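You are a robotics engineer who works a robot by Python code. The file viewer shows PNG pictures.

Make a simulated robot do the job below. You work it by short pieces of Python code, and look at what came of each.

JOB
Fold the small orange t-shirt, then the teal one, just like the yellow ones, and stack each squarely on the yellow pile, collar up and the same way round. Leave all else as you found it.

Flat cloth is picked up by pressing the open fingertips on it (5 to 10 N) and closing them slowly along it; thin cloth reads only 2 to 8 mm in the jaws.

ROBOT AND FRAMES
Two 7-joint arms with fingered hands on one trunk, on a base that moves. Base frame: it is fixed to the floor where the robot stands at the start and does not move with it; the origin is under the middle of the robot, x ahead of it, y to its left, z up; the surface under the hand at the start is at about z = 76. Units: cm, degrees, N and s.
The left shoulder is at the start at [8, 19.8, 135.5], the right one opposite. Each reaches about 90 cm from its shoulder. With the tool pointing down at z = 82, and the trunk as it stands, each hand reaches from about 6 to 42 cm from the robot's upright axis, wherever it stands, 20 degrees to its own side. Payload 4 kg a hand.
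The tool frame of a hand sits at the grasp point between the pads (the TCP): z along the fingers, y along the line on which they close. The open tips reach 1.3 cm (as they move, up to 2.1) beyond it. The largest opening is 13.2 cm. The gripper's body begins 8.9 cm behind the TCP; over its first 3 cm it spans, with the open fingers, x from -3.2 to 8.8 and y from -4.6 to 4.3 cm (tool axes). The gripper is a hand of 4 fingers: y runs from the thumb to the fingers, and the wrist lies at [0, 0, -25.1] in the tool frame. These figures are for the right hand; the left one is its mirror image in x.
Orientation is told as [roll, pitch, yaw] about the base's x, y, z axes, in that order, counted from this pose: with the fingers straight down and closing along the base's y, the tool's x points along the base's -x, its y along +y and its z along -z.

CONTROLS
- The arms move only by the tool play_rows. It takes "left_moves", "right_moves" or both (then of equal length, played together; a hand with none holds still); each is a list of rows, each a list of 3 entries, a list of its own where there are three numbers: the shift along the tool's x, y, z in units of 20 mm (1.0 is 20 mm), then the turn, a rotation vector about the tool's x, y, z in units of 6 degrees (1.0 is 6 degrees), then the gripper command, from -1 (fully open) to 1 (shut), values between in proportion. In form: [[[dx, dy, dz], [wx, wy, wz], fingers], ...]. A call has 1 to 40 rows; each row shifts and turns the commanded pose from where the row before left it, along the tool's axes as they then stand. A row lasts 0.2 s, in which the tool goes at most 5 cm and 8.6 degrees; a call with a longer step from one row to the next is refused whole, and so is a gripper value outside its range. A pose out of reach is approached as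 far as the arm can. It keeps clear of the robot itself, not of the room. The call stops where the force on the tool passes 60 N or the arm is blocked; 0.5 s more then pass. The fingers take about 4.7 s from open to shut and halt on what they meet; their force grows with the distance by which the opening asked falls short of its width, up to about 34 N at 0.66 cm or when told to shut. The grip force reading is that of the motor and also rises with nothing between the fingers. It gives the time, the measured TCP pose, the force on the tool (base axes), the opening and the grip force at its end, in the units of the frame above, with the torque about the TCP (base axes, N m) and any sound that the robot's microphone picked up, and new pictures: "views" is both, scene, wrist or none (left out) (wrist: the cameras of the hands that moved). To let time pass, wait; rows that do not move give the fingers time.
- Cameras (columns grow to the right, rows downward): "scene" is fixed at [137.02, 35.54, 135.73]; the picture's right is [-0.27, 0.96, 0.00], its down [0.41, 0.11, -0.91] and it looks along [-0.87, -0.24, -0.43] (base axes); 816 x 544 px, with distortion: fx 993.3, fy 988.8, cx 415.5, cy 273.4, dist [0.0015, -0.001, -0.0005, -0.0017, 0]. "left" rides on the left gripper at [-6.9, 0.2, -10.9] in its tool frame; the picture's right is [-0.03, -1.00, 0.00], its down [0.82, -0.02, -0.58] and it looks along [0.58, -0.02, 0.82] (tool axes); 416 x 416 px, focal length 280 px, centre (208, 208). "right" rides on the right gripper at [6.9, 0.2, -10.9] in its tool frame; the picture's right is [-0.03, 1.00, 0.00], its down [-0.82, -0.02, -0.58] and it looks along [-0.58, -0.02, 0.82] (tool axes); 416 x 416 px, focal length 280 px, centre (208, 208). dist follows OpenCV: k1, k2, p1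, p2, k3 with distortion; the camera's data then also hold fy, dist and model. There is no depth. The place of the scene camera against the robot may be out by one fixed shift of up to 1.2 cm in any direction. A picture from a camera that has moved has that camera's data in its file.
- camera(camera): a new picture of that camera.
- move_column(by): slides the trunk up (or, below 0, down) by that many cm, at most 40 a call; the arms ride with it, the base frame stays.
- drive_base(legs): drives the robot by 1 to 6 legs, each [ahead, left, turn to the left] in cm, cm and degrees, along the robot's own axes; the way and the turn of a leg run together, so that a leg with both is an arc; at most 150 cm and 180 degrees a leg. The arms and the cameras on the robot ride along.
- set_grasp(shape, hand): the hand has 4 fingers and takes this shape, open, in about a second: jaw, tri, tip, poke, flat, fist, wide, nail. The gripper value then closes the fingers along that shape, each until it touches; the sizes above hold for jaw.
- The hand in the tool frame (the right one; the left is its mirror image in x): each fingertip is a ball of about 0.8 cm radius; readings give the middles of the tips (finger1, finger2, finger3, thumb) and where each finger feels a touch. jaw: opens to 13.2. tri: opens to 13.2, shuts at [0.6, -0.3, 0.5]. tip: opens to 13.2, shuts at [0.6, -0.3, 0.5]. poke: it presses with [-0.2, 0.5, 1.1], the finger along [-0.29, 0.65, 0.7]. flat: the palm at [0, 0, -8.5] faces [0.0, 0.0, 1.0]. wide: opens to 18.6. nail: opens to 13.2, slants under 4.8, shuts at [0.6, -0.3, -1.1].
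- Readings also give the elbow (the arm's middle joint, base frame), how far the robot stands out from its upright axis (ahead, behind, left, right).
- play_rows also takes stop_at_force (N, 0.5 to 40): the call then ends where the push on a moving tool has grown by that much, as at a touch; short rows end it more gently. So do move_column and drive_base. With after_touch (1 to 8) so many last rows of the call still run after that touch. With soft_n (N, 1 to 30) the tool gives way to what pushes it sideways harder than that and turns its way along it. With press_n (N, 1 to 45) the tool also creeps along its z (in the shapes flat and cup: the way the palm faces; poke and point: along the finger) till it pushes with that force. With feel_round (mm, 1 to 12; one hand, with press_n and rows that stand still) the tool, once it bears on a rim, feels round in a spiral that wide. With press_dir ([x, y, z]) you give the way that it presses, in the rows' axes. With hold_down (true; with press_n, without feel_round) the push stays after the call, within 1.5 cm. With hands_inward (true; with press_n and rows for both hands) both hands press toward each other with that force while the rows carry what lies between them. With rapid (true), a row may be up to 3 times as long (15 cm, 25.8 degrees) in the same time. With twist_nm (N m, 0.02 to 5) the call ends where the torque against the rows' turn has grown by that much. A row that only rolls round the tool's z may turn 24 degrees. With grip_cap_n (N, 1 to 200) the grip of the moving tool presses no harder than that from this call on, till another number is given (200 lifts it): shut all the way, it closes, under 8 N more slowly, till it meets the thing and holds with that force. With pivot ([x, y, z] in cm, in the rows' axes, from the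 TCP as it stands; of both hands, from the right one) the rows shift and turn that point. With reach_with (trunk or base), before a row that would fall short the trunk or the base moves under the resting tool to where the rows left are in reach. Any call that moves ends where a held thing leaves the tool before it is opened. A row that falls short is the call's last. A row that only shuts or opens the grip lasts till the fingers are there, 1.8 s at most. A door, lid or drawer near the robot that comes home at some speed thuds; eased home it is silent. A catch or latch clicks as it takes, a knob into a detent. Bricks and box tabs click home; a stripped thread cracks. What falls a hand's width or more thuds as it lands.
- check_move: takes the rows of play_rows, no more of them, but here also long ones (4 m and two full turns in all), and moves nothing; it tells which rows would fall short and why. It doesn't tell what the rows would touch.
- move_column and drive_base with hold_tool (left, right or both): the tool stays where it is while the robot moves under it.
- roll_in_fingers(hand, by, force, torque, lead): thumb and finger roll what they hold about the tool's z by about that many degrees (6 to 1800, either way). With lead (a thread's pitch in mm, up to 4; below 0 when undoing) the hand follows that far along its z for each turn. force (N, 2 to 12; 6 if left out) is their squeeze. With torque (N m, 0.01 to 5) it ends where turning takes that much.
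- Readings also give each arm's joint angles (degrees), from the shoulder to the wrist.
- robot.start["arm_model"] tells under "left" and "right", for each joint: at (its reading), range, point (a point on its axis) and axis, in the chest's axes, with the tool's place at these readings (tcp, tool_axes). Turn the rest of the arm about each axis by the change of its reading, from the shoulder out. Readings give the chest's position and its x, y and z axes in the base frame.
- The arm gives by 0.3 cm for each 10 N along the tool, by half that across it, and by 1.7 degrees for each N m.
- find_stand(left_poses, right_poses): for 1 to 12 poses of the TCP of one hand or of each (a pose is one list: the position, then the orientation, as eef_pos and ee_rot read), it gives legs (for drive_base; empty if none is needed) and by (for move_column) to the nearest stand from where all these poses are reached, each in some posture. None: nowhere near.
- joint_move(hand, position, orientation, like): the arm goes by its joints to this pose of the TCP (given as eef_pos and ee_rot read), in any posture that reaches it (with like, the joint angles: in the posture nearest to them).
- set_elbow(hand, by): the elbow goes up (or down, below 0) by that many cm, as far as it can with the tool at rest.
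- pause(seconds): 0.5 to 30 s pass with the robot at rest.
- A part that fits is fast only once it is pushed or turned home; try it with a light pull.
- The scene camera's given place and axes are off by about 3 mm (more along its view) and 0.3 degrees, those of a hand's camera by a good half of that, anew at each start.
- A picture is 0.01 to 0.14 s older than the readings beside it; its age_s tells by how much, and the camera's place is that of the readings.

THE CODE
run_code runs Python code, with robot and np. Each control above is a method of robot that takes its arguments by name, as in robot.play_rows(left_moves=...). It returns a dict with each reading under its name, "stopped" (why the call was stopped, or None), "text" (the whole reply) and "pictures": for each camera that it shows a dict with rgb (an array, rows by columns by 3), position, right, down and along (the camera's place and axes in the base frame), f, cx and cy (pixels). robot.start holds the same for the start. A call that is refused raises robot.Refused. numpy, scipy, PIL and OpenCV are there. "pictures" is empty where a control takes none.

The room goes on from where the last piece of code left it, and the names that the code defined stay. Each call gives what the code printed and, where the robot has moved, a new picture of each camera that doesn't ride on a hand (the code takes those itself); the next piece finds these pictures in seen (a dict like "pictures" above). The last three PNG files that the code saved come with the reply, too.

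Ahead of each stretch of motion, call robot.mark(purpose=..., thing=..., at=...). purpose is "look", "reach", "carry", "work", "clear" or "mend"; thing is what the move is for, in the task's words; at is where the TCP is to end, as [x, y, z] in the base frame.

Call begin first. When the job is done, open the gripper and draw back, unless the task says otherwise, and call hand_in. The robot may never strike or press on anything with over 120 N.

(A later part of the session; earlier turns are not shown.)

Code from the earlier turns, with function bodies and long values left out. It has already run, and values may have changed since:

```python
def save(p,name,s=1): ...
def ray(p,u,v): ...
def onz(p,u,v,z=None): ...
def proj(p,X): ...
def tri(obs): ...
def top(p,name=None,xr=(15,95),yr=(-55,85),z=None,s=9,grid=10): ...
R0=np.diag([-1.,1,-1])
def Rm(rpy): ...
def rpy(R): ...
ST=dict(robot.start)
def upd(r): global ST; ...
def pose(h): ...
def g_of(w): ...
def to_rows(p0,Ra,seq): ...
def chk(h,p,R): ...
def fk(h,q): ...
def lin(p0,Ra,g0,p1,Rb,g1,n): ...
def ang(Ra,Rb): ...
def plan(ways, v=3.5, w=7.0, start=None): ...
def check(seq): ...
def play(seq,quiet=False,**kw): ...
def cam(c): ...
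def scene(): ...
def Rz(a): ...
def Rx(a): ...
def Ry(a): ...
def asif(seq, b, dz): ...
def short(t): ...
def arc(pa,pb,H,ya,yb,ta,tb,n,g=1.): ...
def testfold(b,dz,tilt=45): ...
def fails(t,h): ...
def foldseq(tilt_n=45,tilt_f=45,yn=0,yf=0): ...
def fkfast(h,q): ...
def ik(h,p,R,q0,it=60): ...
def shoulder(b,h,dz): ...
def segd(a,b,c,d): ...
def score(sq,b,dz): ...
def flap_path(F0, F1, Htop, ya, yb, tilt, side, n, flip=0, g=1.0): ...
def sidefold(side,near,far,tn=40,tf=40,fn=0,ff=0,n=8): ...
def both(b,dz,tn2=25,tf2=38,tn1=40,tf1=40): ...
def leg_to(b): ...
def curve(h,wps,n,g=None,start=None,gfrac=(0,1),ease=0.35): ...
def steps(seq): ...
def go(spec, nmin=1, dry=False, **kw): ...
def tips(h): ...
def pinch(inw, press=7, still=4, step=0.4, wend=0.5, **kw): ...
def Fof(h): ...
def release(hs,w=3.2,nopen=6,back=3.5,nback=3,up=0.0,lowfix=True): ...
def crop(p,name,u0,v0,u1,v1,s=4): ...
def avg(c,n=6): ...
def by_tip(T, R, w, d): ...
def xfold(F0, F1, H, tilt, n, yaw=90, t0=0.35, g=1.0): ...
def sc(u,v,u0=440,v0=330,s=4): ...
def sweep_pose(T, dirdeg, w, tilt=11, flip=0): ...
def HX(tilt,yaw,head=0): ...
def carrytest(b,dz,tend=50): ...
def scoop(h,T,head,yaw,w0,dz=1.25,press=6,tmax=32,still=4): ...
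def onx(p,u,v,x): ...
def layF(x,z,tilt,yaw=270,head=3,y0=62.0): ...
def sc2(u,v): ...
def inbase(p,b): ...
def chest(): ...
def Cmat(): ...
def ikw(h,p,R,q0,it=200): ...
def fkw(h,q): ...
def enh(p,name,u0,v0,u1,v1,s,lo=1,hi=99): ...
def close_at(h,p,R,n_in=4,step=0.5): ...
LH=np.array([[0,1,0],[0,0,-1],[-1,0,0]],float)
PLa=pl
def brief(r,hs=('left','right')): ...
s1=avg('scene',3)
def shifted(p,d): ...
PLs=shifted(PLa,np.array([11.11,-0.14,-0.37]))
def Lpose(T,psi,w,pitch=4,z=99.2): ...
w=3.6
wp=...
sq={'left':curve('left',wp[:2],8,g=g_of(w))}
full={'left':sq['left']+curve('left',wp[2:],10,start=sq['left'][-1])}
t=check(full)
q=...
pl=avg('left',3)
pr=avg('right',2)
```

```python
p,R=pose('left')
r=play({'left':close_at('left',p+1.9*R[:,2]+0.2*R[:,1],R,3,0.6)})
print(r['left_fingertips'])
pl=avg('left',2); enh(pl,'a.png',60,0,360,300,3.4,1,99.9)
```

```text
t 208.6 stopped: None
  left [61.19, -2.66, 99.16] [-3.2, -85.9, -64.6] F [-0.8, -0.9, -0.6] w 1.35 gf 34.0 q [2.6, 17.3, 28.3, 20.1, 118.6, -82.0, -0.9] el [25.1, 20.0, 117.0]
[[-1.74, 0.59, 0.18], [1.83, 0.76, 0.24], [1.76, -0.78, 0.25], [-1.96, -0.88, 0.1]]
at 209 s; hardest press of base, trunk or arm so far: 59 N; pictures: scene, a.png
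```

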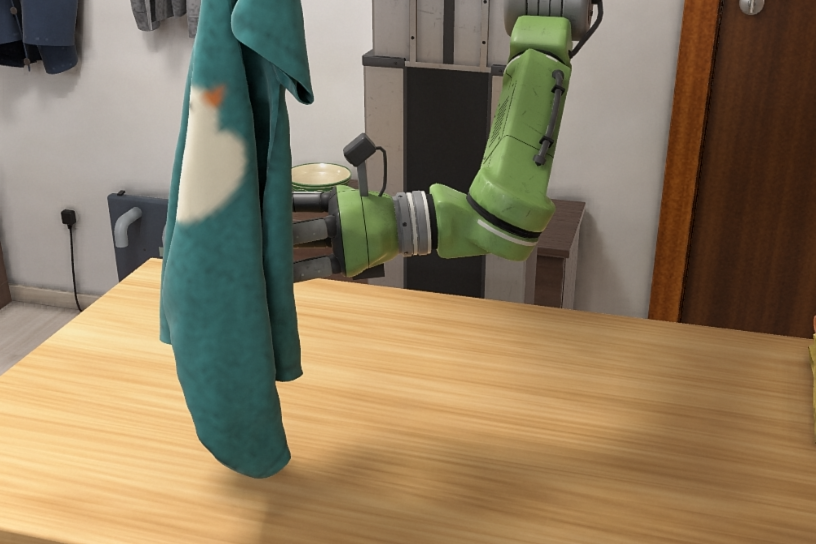

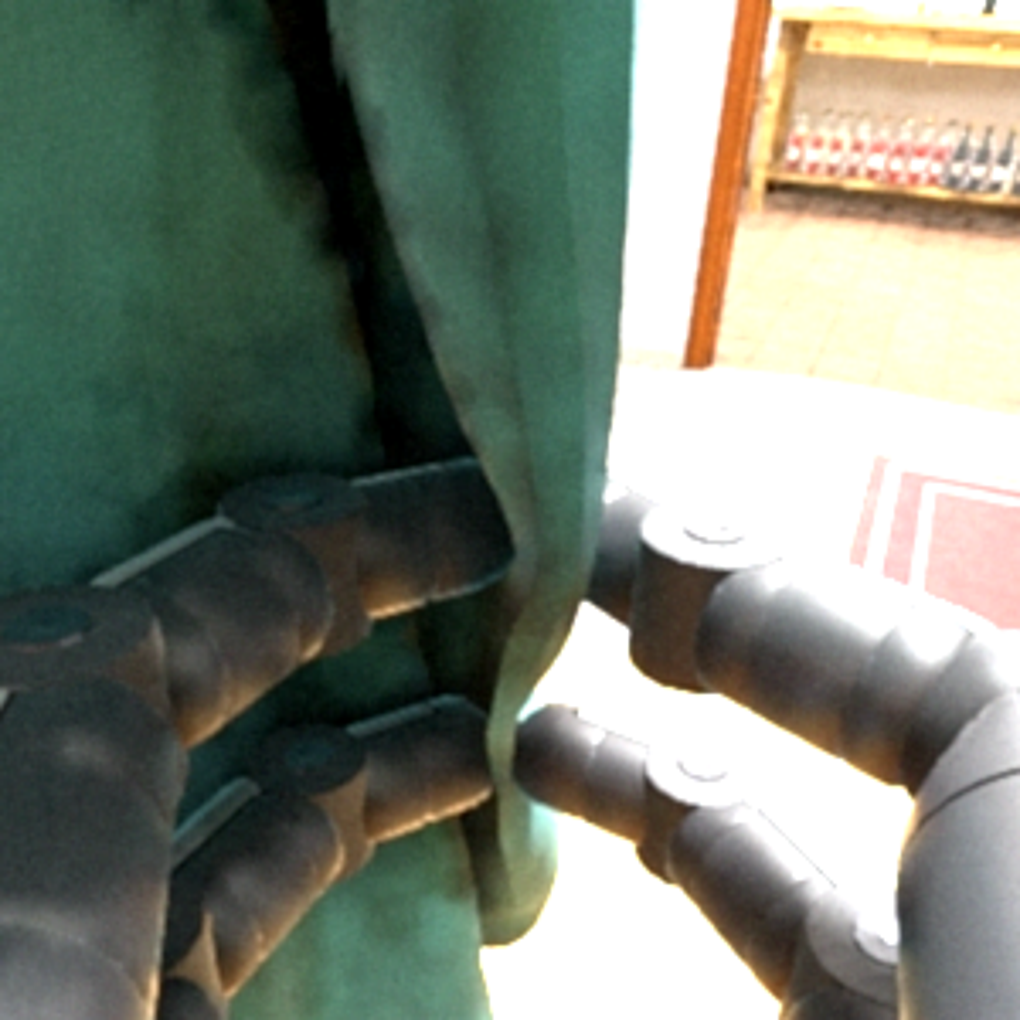

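```python
def HS(tilt,roll,yaw=-90): return Ry(-tilt)@Rx(roll)@Rz(yaw)@R0
n=30
sr=curve('right',[((63.5,0,124.5),HX(28,30)),((61,-3,123),HX(28,-30)),((58,-7,121),HS(32,14))],n)
sl=curve('left',[((59.5,3,101),Rz(18)@Rx(10)@LH),((58,11,108),Rz(12)@Ry(-10)@Rx(38)@LH),((58,17,116),HS(25,-28)),((58,19.5,121),HS(32,-8))],n)
sq={'left':sl,'right':sr}
print([round(np.linalg.norm((a[0]+0.5*a[1][:,2])-(b[0]+0.5*b[1][:,2])),1) for a,b in zip(sl,sr)])
for h in sq:
    q=ST[h+'_joint angles']
    for p,R,g in sq[h][2::4]+sq[h][-1:]: q,e=ikw(h,p,R,q); print(h,q.round(0),round(e,1),fkw(h,q)[2][2].round(0))
t=check(sq); print(steps(sq),short(t))
```

```text
[np.float64(26.2), np.float64(25.7), np.float64(25.2), np.float64(24.7), np.float64(24.2), np.float64(23.7), np.float64(23.2), np.float64(22.7), np.float64(22.2), np.float64(21.7), np.float64(21.3), np.float64(20.8), np.float64(20.5), np.float64(20.2), np.float64(20.1), np.float64(20.0), np.float64(20.1), np.float64(20.3), np.float64(20.6), np.float64(21.0), np.float64(21.5), np.float64(22.0), np.float64(22.5), np.float64(23.1), np.float64(23.7), np.float64(24.3), np.float64(24.8), np.float64(25.4), np.float64(25.8), np.float64(26.3)]
left [  8.  12.  36.  22. 113. -89.   8.] 0.0 [  9.  20. 126.]
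left [ 12.   5.  49.  26. 104. -96.  18.] 0.0 [  7.  20. 125.]
left [  14.   -2.   62.   31.   94. -103.   28.] 0.0 [  5.  19. 125.]
left [  14.   -4.   71.   35.   86. -112.   35.] 0.0 [  5.  19. 125.]
left [  14.   -6.   79.   40.   80. -118.   35.] 0.0 [  4.  19. 125.]
left [  13.   -8.   84.   45.   72. -122.   36.] 0.0 [  4.  19. 126.]
left [   9.  -11.   87.   51.   61. -123.   38.] 0.0 [  3.  19. 126.]
left [   6.  -13.   88.   55.   53. -123.   40.] 0.0 [  2.  19. 126.]
right [ -26.   33.   52.   45.   34. -129. -100.] 0.0 [ 13. -16. 128.]
right [ -25.   31.   56.   43.   34. -129.  -78.] 0.0 [ 13. -16. 128.]
right [ -24.   28.   60.   41.   35. -129.  -53.] 0.0 [ 12. -17. 127.]
right [ -23.   22.   67.   40.   35. -128.  -25.] 0.0 [ 11. -18. 127.]
right [ -22.   15.   73.   40.   35. -127.    2.] 0.0 [  9. -18. 126.]
right [ -18.    6.   81.   41.   42. -124.   22.] 0.0 [  7. -19. 126.]
right [ -13.   -3.   86.   45.   46. -119.   38.] 0.0 [  4. -20. 125.]
right [ -11.  -10.   89.   48.   47. -115.   47.] 0.0 [  2. -20. 126.]
{'left': (np.float64(1.38), np.float64(3.58), 30), 'right': (np.float64(0.55), np.float64(7.16), 30)} every row is in reach
at 209 s; hardest press of base, trunk or arm so far: 59 N; pictures: scene
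```

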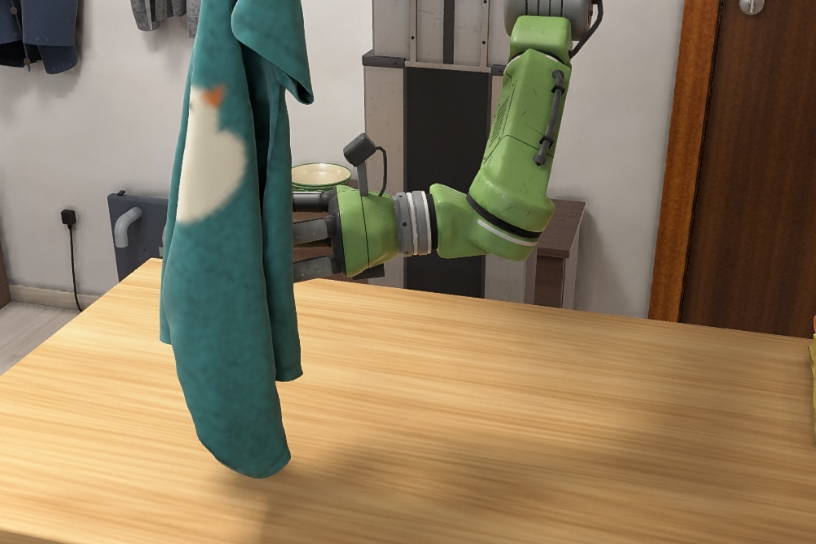

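```python
robot.mark(purpose='work',thing='teal t-shirt, spread by both shoulders',at=[58,19.5,121])
r=play(sq)
pl=avg('left',2); pr=avg('right',2); save(pl,'a.png',2); save(pr,'b.png',2); s1=avg('scene',2); enh(s1,'c.png',100,0,660,500,2)
```

```text
t 215.6 stopped: None
  left [58.02, 19.46, 121.07] [32.5, -6.8, -94.6] F [-0.5, -1.7, -2.2] w 1.32 gf 34.7 q [6.5, -11.7, 87.5, 55.8, 54.4, -124.1, 40.6] el [19.3, 20.8, 124.7]
  right [57.91, -7.07, 121.02] [32.8, 12.0, -82.6] F [1.9, 0.8, 2.5] w 0.9 gf 33.8 q [-10.9, -9.7, 89.5, 48.3, 47.4, -115.6, 47.5] el [18.8, -17.5, 125.8]
at 220 s; hardest press of base, trunk or arm so far: 59 N; pictures: scene, a.png, b.png, c.png
```

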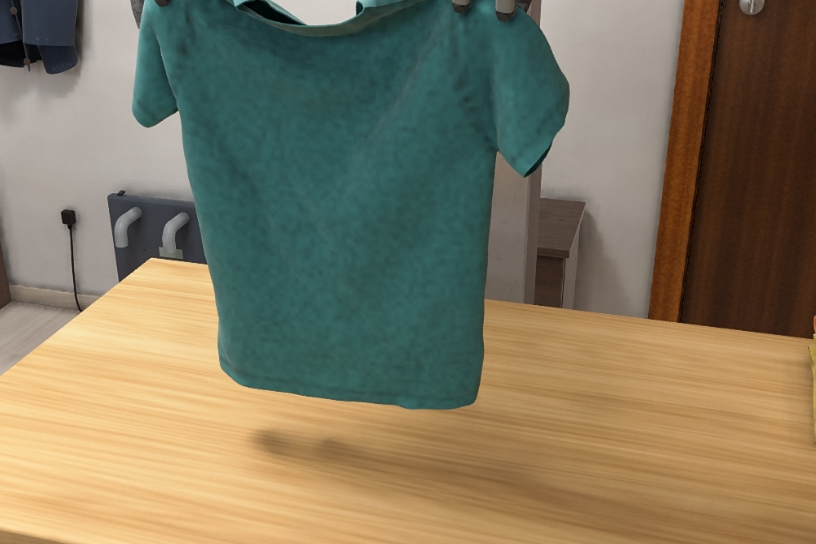

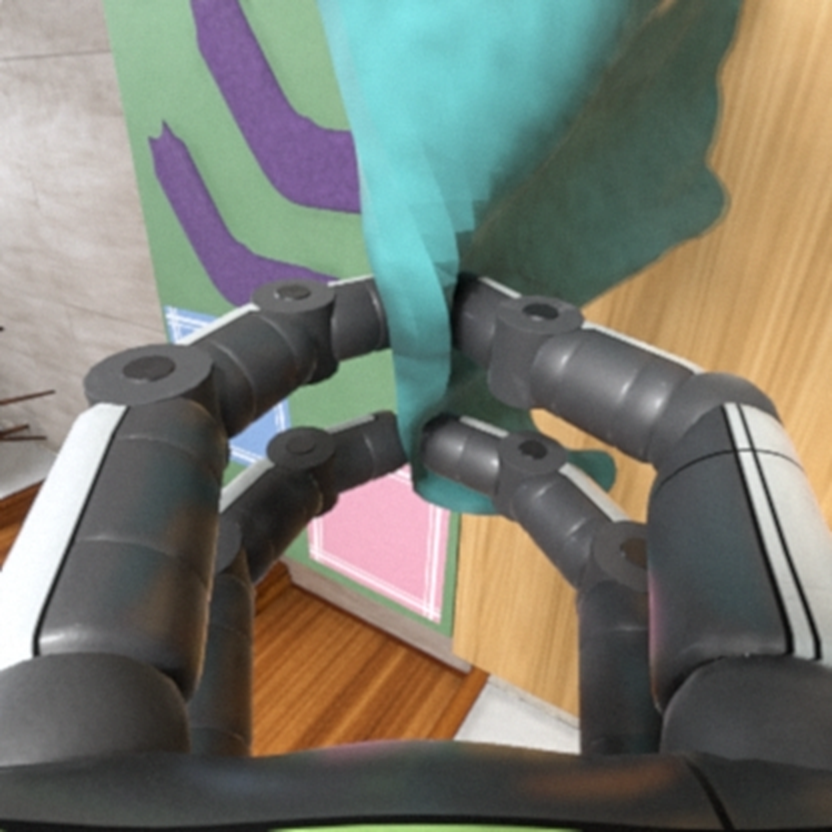

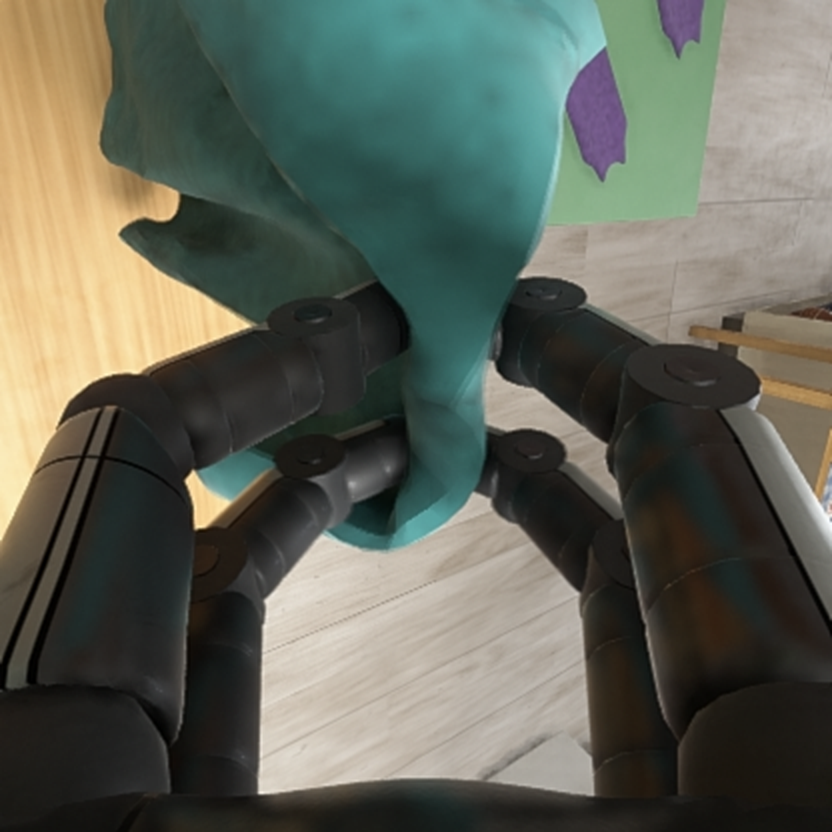

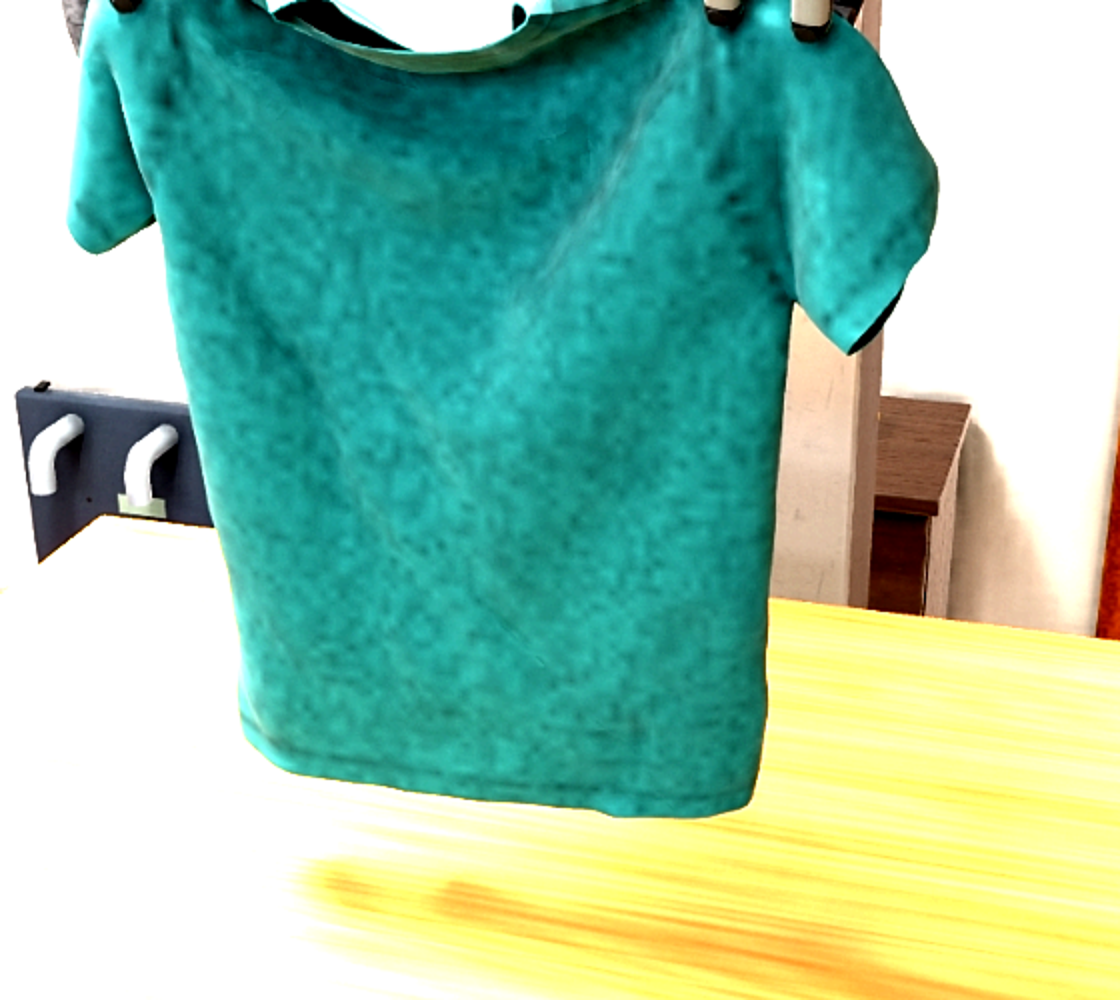

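```python
print('hem',[onx(s1,u,v,59).round(1).tolist() for u,v in [(219,365),(240,385),(420,408),(478,400)]])
r=go({'left':([((59,20.9,121),HS(25,-3))],None),'right':([((59,-8.5,121),HS(25,3))],None)},nmin=8)
r=upd(robot.pause(seconds=0.8)); print(r['left_mean force'],r['right_mean force'])
pl=avg('left',2); pr=avg('right',2); save(pl,'a.png',2); save(pr,'b.png',2); s1=avg('scene',2); enh(s1,'c.png',80,0,660,500,2)
```

```text
hem [[59.0, -6.9, 84.5], [59.0, -4.8, 82.5], [59.0, 14.2, 83.0], [59.0, 19.9, 84.9]]
t 222.1 stopped: None
  left [59.04, 20.88, 120.92] [24.7, -2.5, -91.4] F [-1.2, -1.5, 0.2] w 1.32 gf 34.0 q [4.8, -0.9, 87.0, 43.1, 52.6, -131.9, 46.1] el [22.3, 20.5, 127.4]
  right [59.01, -8.46, 121.01] [25.2, 2.5, -88.8] F [-2.3, -2.1, 1.0] w 0.84 gf 33.5 q [-14.6, 3.4, 87.5, 35.1, 41.3, -125.6, 55.6] el [21.9, -15.9, 128.8]
[-0.93, -0.87, -0.25] [0.54, 1.3, 0.6]
at 228 s; hardest press of base, trunk or arm so far: 59 N; pictures: scene, a.png, b.png, c.png
```

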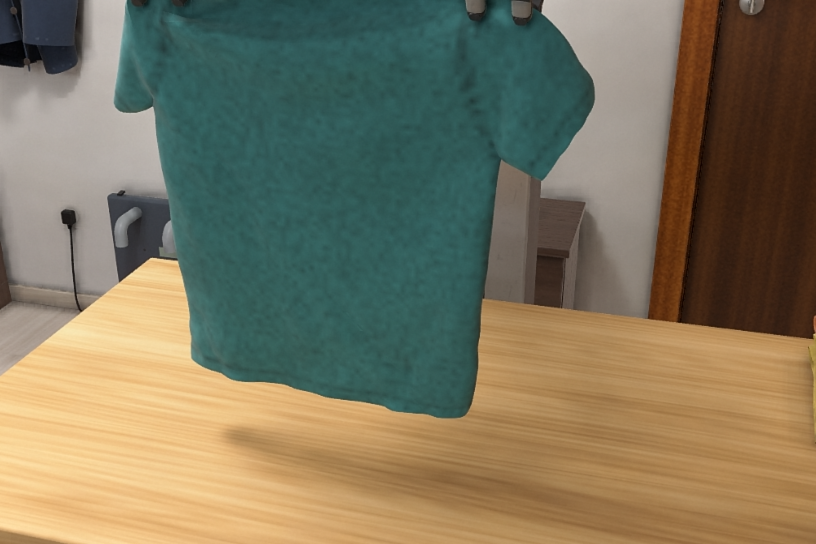

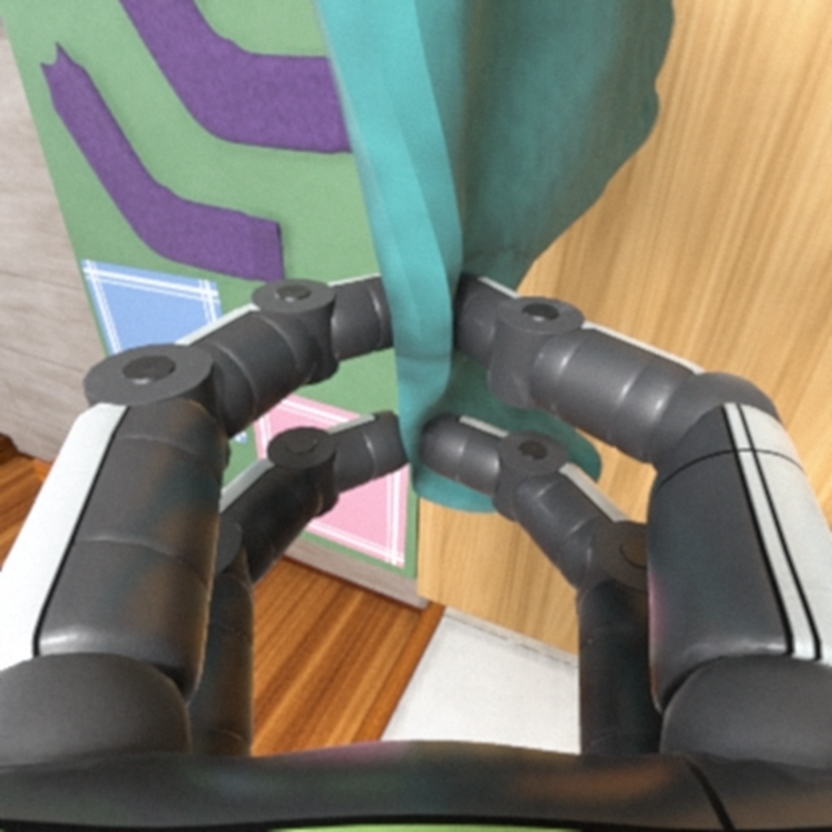

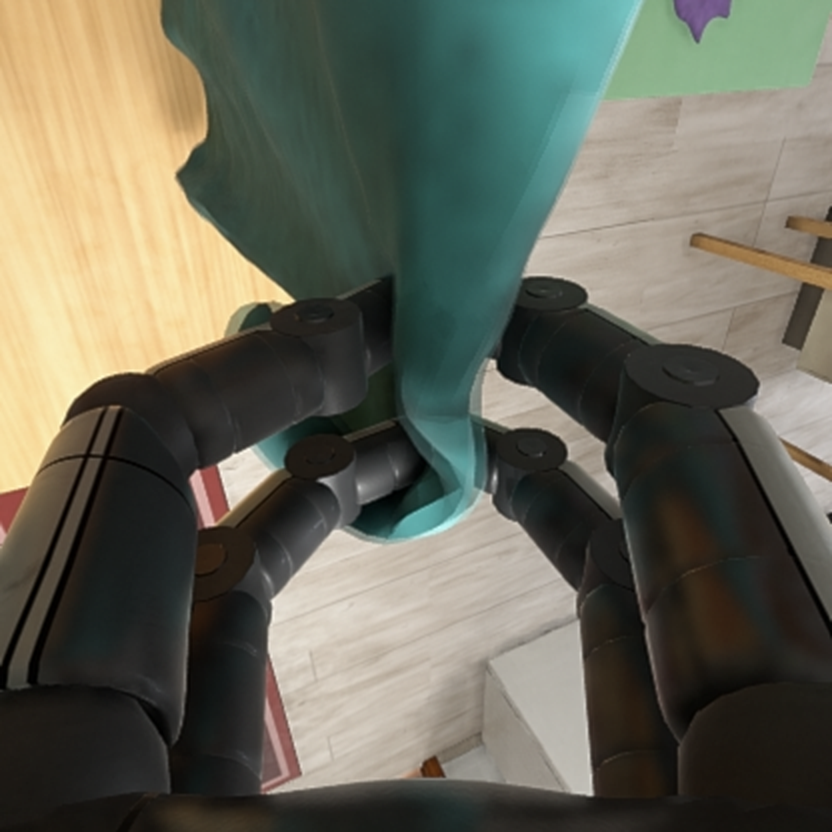

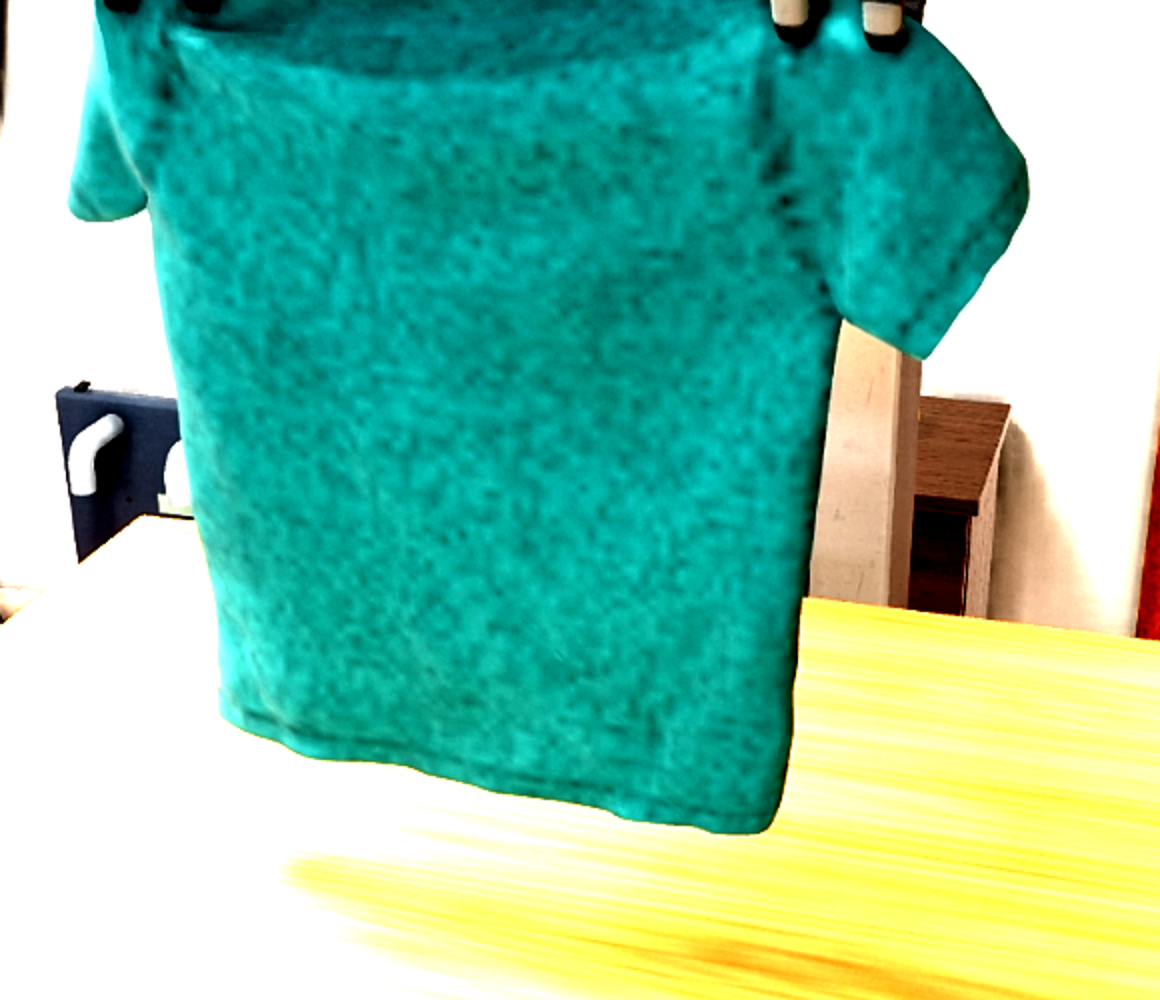

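```python
YT=6.2; HW=14.55
def both_at(x,z,tilt,tw=1.0,hw=HW,yc=None):
    yc=YT if yc is None else yc; o={}
    for h,sg,a in (('left',1,14),('right',-1,-26)):
        R=HS(tilt,-sg*2)@Rz(a*tw); F=np.array([x,yc+sg*hw,z]); o[h]=(F-0.5*R[:,2],R)
    return o
W=[both_at(66,119,40),both_at(74,115.5,48),both_at(70,112,48),both_at(55,99.5,48),both_at(42,88,48),both_at(32,80,46,0.6)]
print('outer pair dir',[ (h,(W[0][h][1][:,0]*(1 if h=='left' else -1)).round(2)) for h in W[0]])
for b,dz in [((-12,6.2,0),-12),((-10,6.2,0),-10),((-10,6.2,0),-14)]:
    sq={h:[(w[h][0],w[h][1],1.) for w in W] for h in ('left','right')}
    s2=asif(sq,b,dz); t=check(s2); print(b,dz,short(t))
    for h in s2:
        q=ST[h+'_joint angles']
        for p,R,g in s2[h]: q,e=ikw(h,p,R,q)
        print('  ',h,q.round(0),fkfast(h,q)[2][2].round(0))
```

```text
outer pair dir [('left', array([0.21, 0.97, 0.13])), ('right', array([ 0.36, -0.9 ,  0.26]))]
(-12, 6.2, 0) -12 every row is in reach
   left [-15. -51.  41.  99.   1. -51.  25.] [ -5.  23. -11.]
   right [-13. -54.  45.  97.   2. -49.  14.] [ -5. -23. -10.]
(-10, 6.2, 0) -10 every row is in reach
   left [-17. -53.  39.  98.  -4. -47.  28.] [ -5.  24. -10.]
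   right [-15. -56.  43.  96.  -2. -45.  17.] [ -6. -23.  -9.]
(-10, 6.2, 0) -14 every row is in reach
   left [-17. -56.  41. 105.   0. -54.  28.] [-5. 24. -9.]
   right [-15. -59.  45. 103.   1. -52.  17.] [ -6. -23.  -9.]
at 234 s; hardest press of base, trunk or arm so far: 59 N; pictures: scene
```

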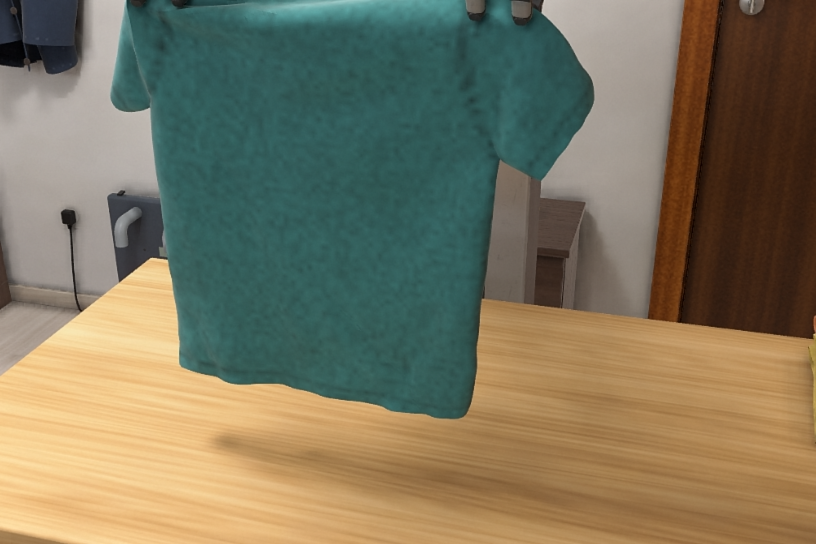

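```python
print(ST['t'],ST['left_eef_pos'],ST['right_eef_pos'],ST['robot x, y, heading'])
robot.mark(purpose='work',thing='teal t-shirt, lay it flat on its front',at=[32,20.7,80])
Wa=[both_at(66,120,38),both_at(73.5,116.5,45)]
r=go({h:([w[h] for w in Wa],None) for h in ('left','right')},nmin=12)
if r:
    s1=avg('scene',1); save(s1,'a.png',1.3)
    Wb=[both_at(71,113,46),both_at(63,106,46),both_at(54,98.5,46)]
    r=go({h:([w[h] for w in Wb],None) for h in ('left','right')},nmin=14)
    pl=cam('left'); pr=cam('right'); save(pl,'b.png',1.5); save(pr,'c.png',1.5)
```

```text
223.3 [58.98, 20.84, 120.98] [58.98, -8.54, 121.03] [-3.09, -0.32, -1.5]
t 238.1 stopped: None
  left [73.2, 20.81, 116.8] [44.5, 8.2, -101.3] F [-1.5, -0.8, -0.1] w 1.32 gf 33.9 q [3.9, 13.7, 56.2, 49.3, 29.8, -88.1, 9.2] el [26.6, 20.5, 123.1]
  right [73.24, -8.28, 116.77] [42.0, -16.7, -69.8] F [1.4, 1.2, 2.5] w 0.69 gf 34.0 q [-13.5, 18.8, 56.2, 40.5, 17.2, -84.5, 9.5] el [26.7, -15.2, 125.0]
t 244.1 stopped: None
  left [53.64, 20.81, 98.88] [45.2, 8.6, -101.1] F [-0.6, -0.4, 1.3] w 1.32 gf 33.9 q [5.4, -34.8, 54.2, 83.1, 23.9, -66.8, -1.5] el [5.0, 19.5, 113.3]
  right [53.68, -8.34, 98.66] [43.8, -16.9, -69.9] F [1.5, 0.9, 3.7] w 0.66 gf 33.9 q [-20.3, -31.9, 58.6, 73.7, 4.1, -65.4, 12.9] el [6.4, -19.3, 114.1]
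at 245 s; hardest press of base, trunk or arm so far: 59 N; pictures: scene, a.png, b.png, c.png
```

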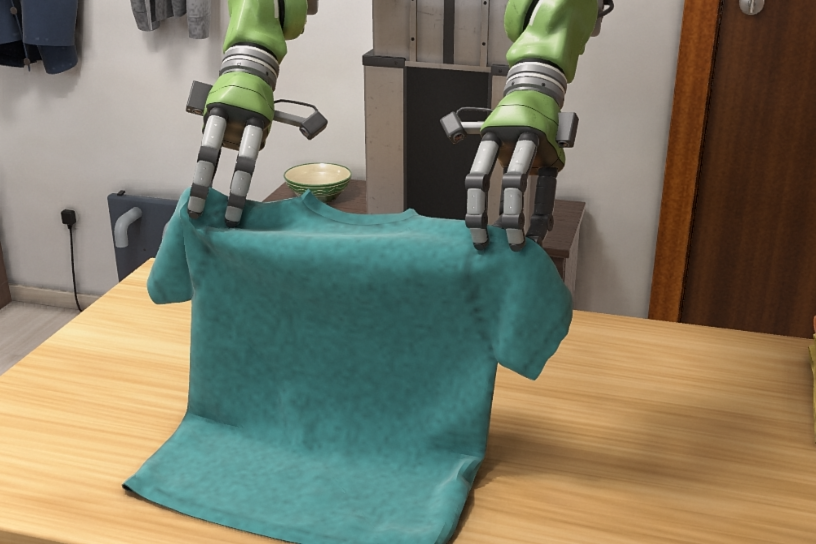

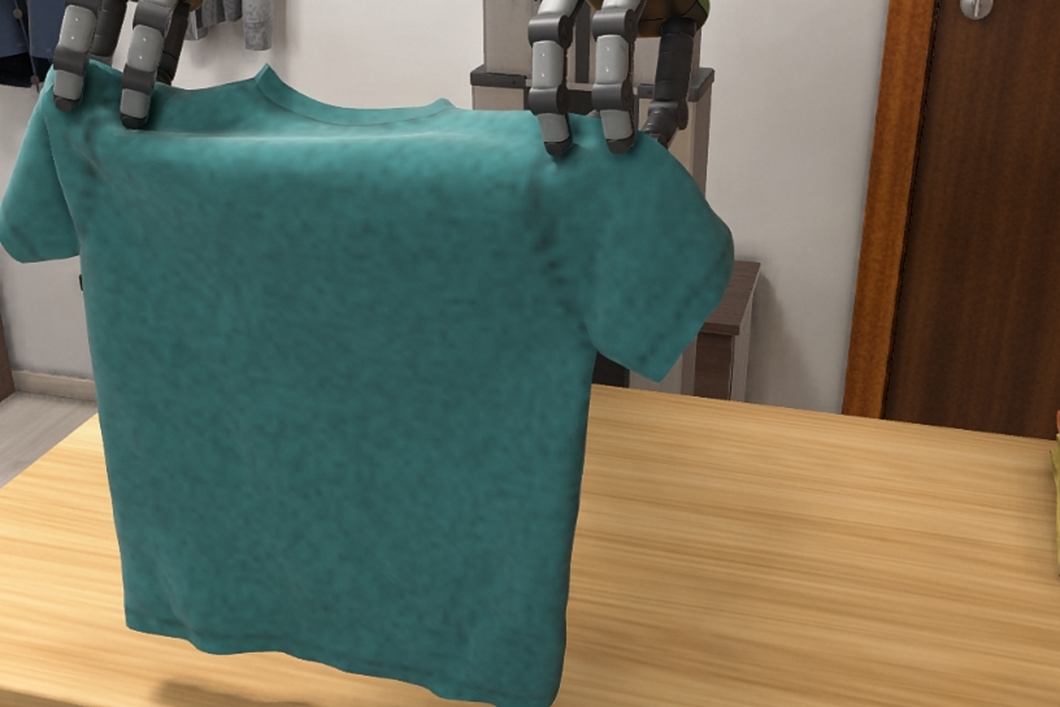

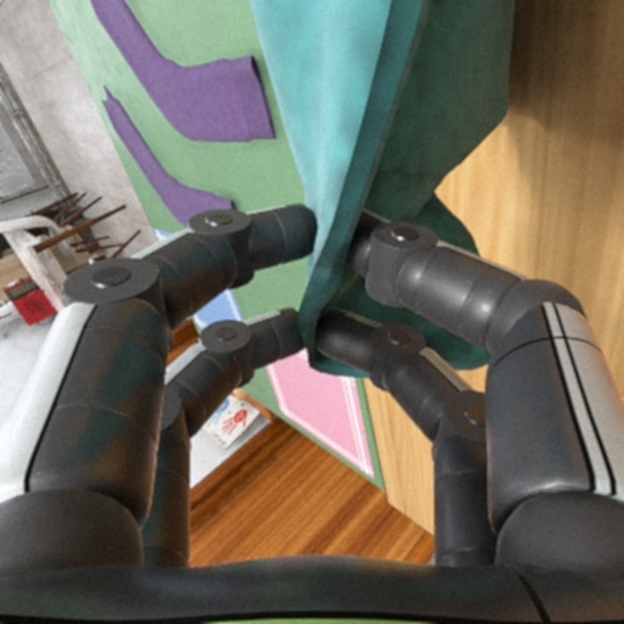

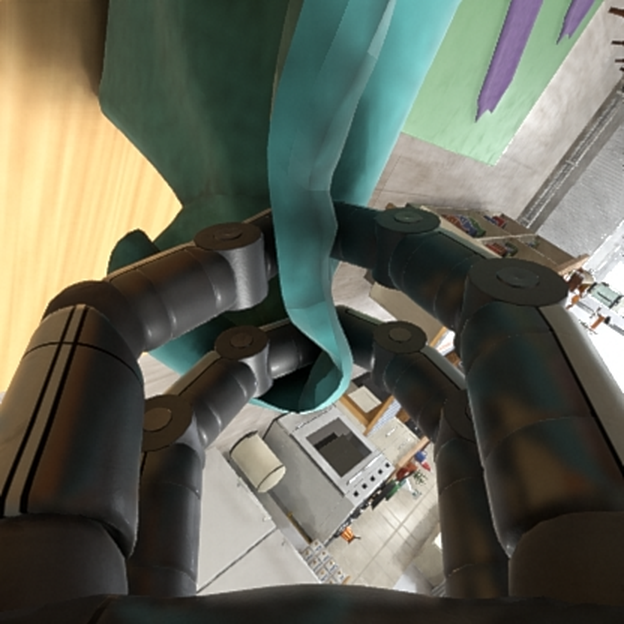

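```python
s1=scene(); print('hem',onz(s1,124,487,76.4).round(1),onz(s1,300,527,76.4).round(1),onz(s1,452,540,76.4).round(1))
r=upd(robot.drive_base(legs=[leg_to((-19,6,0))],hold_tool='both')); brief(r); print(r['robot x, y, heading'])
r=upd(robot.move_column(by=-10,hold_tool='both')); brief(r)
Wc=[both_at(45,92,48),both_at(37.5,87,50)]
r=go({h:([w[h] for w in Wc],None) for h in ('left','right')},nmin=12)
pl=cam('left'); pr=cam('right'); save(pl,'b.png',1.5); save(pr,'c.png',1.5)
```

```text
hem [ 70.2 -12.2  76.4] [71.2  6.3 76.4] [69.2 20.  76.4]
t 249.7 stopped: stopped in leg 1: the robot was blocked (the scanner: something stands in the base's way); the commanded pose is now the measured one
  left [53.5, 20.89, 98.86] [45.6, 8.8, -101.0] F [-2.5, 0.0, -0.9] w 1.32 gf 33.7 q [0.2, -22.2, 52.2, 72.2, 19.4, -65.4, 3.4] el [4.6, 22.0, 113.5]
  right [53.53, -8.33, 98.67] [43.6, -17.0, -69.6] F [0.3, 2.2, 2.1] w 0.66 gf 33.7 q [-13.4, -21.0, 56.2, 64.8, 9.0, -63.6, 4.5] el [5.3, -16.0, 114.4]
[-8.87, 2.41, -0.8]
t 254.2 stopped: None
  left [53.52, 20.84, 98.89] [45.6, 8.8, -101.0] F [-1.7, 0.2, -0.4] w 1.32 gf 34.3 q [0.2, -21.1, 56.2, 79.8, 24.6, -81.3, 9.2] el [6.0, 21.9, 106.7]
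  right [53.55, -8.33, 98.77] [43.7, -17.0, -69.7] F [1.8, 1.1, 1.8] w 0.66 gf 34.1 q [-13.4, -20.6, 61.0, 72.1, 15.1, -78.8, 7.7] el [6.3, -15.8, 107.9]
t 258.5 stopped: None
  left [37.11, 20.78, 87.31] [49.2, 9.5, -100.7] F [-0.1, -1.4, 0.6] w 1.32 gf 33.8 q [-0.4, -50.6, 41.4, 100.9, 14.3, -48.7, -1.8] el [-12.7, 22.3, 106.2]
  right [37.04, -8.37, 87.37] [47.3, -18.5, -71.0] F [2.7, 2.2, 2.2] w 0.66 gf 34.0 q [-24.2, -50.2, 48.0, 93.6, -8.3, -53.1, 19.2] el [-10.3, -21.4, 106.4]
at 259 s; hardest press of base, trunk or arm so far: 59 N; pictures: scene, b.png, c.png
```

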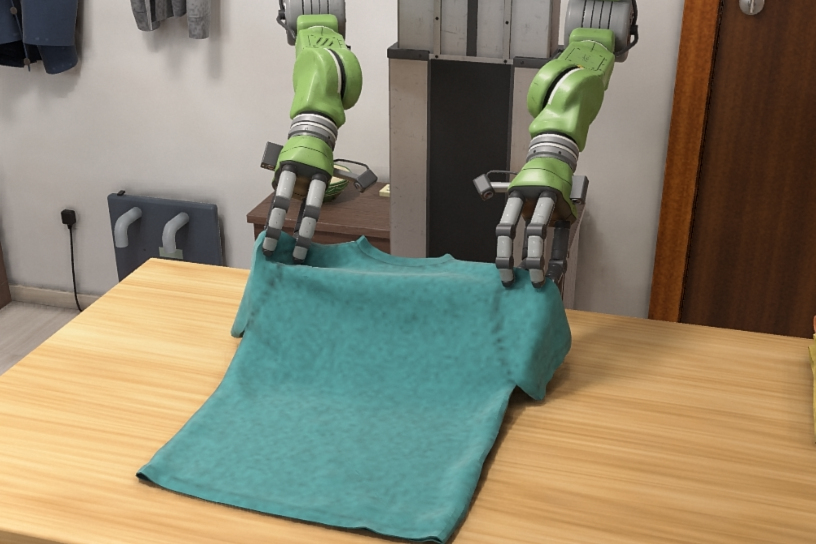

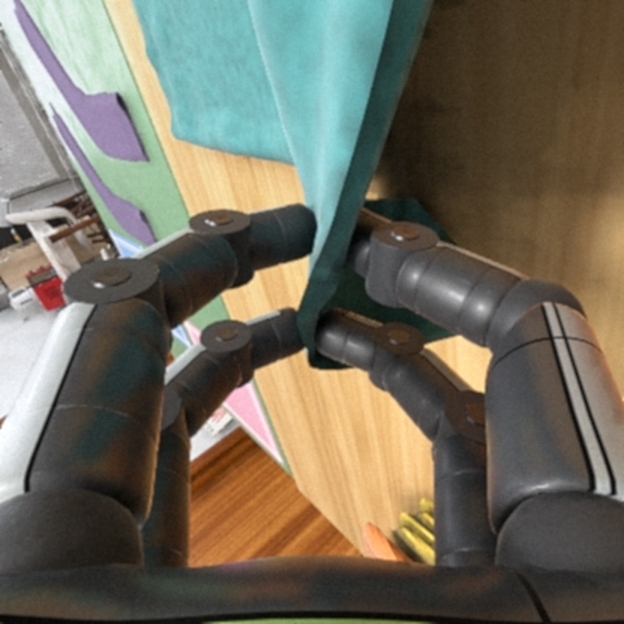

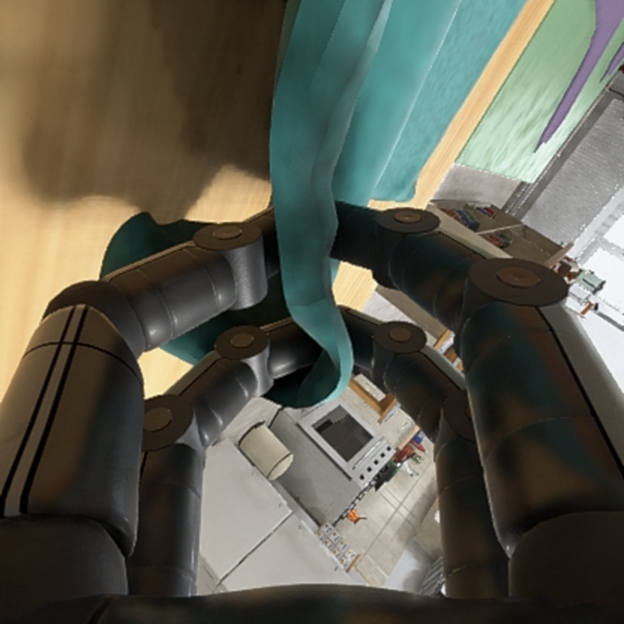

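```python
s1=avg('scene',3); pl=avg('left',2); pr=avg('right',2)
enh(s1,'a.png',200,200,330,370,6); enh(s1,'b.png',470,230,600,420,5.5); enh(pr,'c.png',30,80,260,300,4.5,1,80)
print(tips('right').round(1),tips('left').round(1))
for u,v in [(233,334),(241,338)]: print('R',[onz(s1,u,v,z).round(1).tolist() for z in (76.3,78,80)])
for u,v in [(541,402),(571,345)]: print('L',[onz(s1,u,v,z).round(1).tolist() for z in (76.3,78,80,82)])
for u,v in [(97,143),(69,180),(100,235)]: print('Rc',[onz(pr,u,v,z).round(1).tolist() for z in (76.3,78,80)])
for u,v in [(277,133),(303,165),(303,222)]: print('Lc',[onz(pl,u,v,z).round(1).tolist() for z in (76.3,78,80)])
```

```text
[[ 37.1  -6.5  87. ]
 [ 38.4  -9.6  88.1]
 [ 37.5 -10.   87.7]
 [ 36.2  -7.   86. ]] [[37.3 18.9 87.3]
 [38.1 22.4 88. ]
 [37.1 22.7 86.9]
 [36.3 19.1 86.3]]
R [[39.0, -15.4, 76.3], [41.8, -13.9, 78.0], [45.1, -12.2, 80.0]]
R [[39.7, -14.0, 76.3], [42.5, -12.6, 78.0], [45.8, -10.9, 80.0]]
L [[44.3, 24.0, 76.3], [46.9, 24.3, 78.0], [50.1, 24.7, 80.0], [53.2, 25.1, 82.0]]
L [[30.5, 25.5, 76.3], [33.6, 25.8, 78.0], [37.2, 26.1, 80.0], [40.8, 26.5, 82.0]]
Rc [[39.5, -12.7, 76.3], [38.2, -11.6, 78.0], [36.6, -10.4, 80.0]]
Rc [[38.0, -15.8, 76.3], [36.8, -14.4, 78.0], [35.4, -12.8, 80.0]]
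Rc [[42.6, -23.4, 76.3], [40.9, -21.2, 78.0], [38.9, -18.6, 80.0]]
Lc [[42.1, 22.7, 76.3], [40.7, 21.9, 78.0], [39.0, 20.9, 80.0]]
Lc [[39.8, 25.1, 76.3], [38.6, 24.0, 78.0], [37.2, 22.8, 80.0]]
Lc [[40.1, 30.9, 76.3], [38.8, 29.2, 78.0], [37.4, 27.3, 80.0]]
at 259 s; hardest press of base, trunk or arm so far: 59 N; pictures: a.png, b.png, c.png
```

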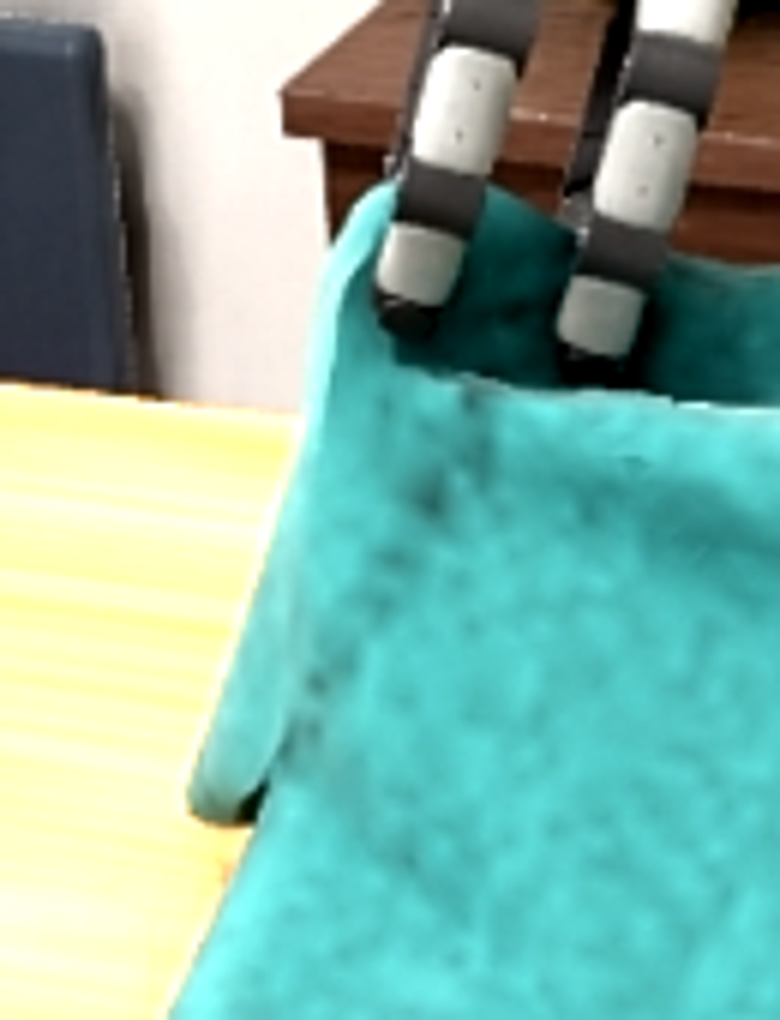

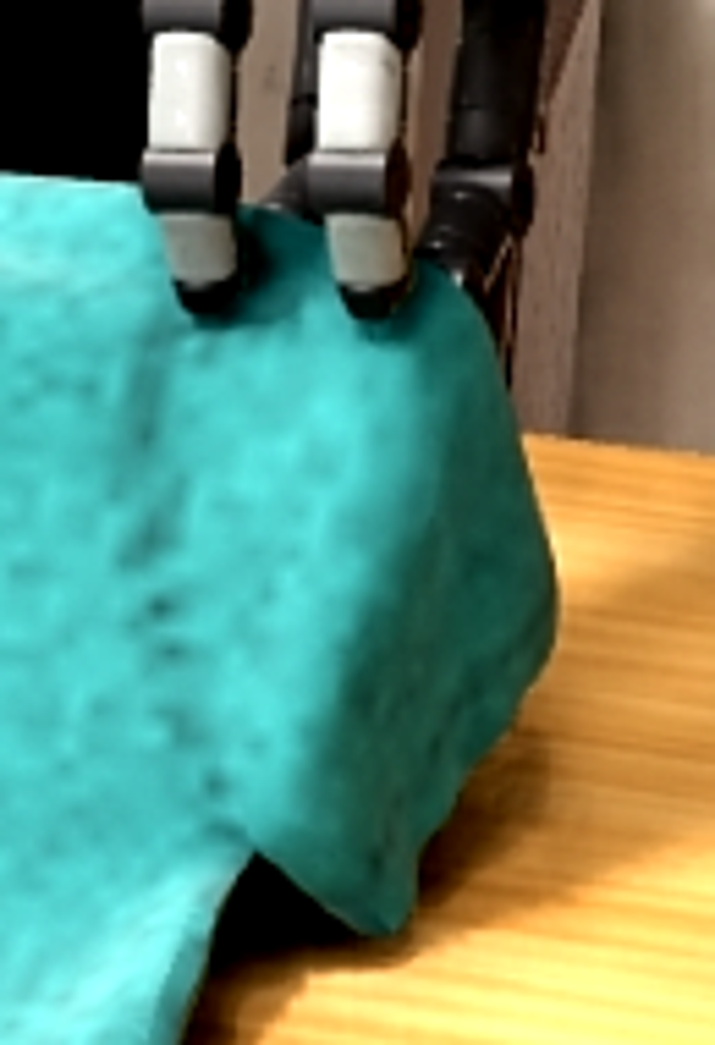

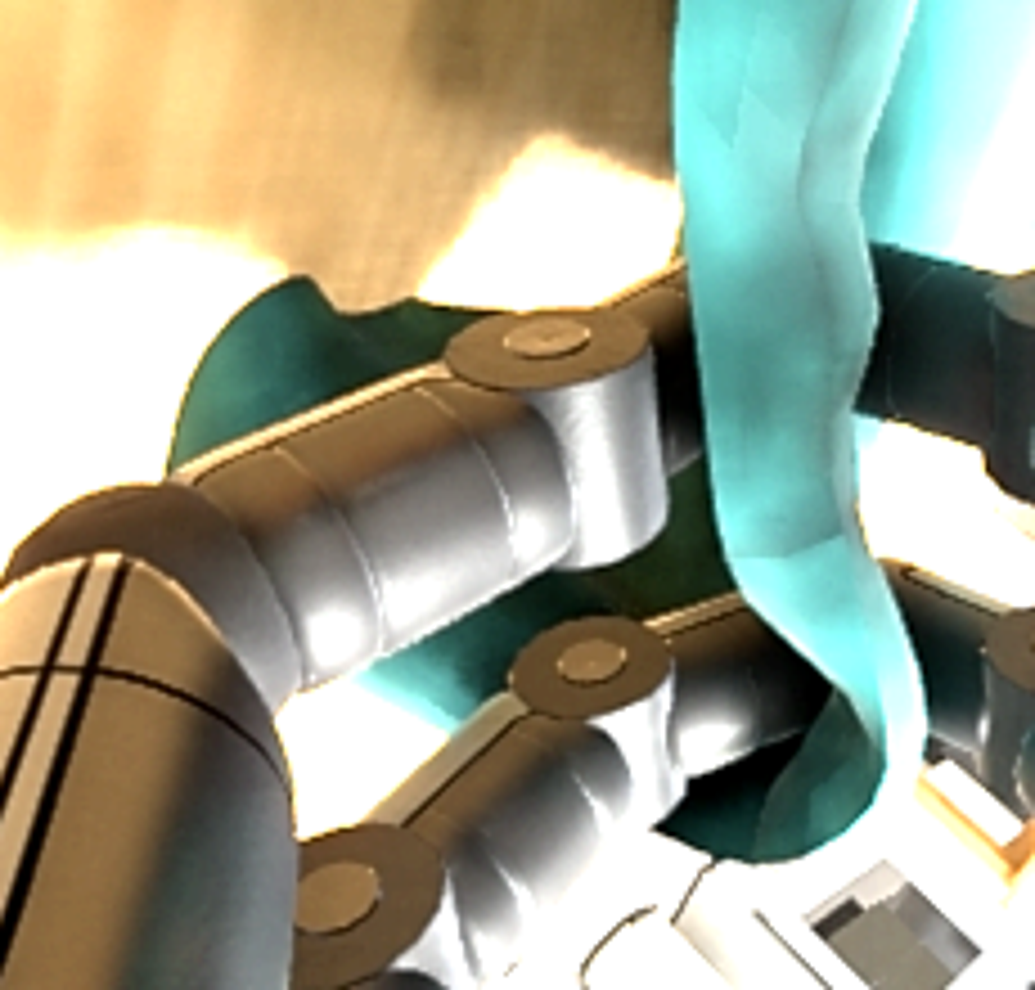

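```python
def one_at(h,x,y,z,tilt,tw=1.0):
    sg,a=(1,14) if h=='left' else (-1,-26)
    R=HS(tilt,-sg*2)@Rz(a*tw); return np.array([x,y,z])-0.5*R[:,2],R
WL=[one_at('left',36.3,20.6,84.3,47),one_at('left',35.4,18.6,82.3,44),one_at('left',34.8,18.2,80.8,42)]
WR=[one_at('right',36.3,-8.3,83.8,47),one_at('right',35.4,-4.6,81.8,44),one_at('right',34.8,-2.6,80.4,42)]
r=go({'left':(WL,None),'right':(WR,None)},nmin=14)
if r:
    s1=avg('scene',2); enh(s1,'a.png',180,230,620,450,2.8)
```

```text
t 262.1 stopped: None
  left [34.5, 18.22, 81.18] [41.6, 7.6, -101.8] F [-0.7, -0.2, 1.3] w 1.32 gf 34.3 q [-8.0, -48.6, 39.4, 94.7, 7.9, -50.8, 10.0] el [-12.2, 23.8, 105.8]
  right [34.58, -2.56, 80.85] [39.6, -15.6, -69.0] F [1.7, 0.4, 3.8] w 0.66 gf 34.4 q [-37.4, -42.2, 45.6, 83.0, -11.1, -61.8, 36.9] el [-6.6, -21.5, 105.1]
at 262 s; hardest press of base, trunk or arm so far: 59 N; pictures: scene, a.png
```

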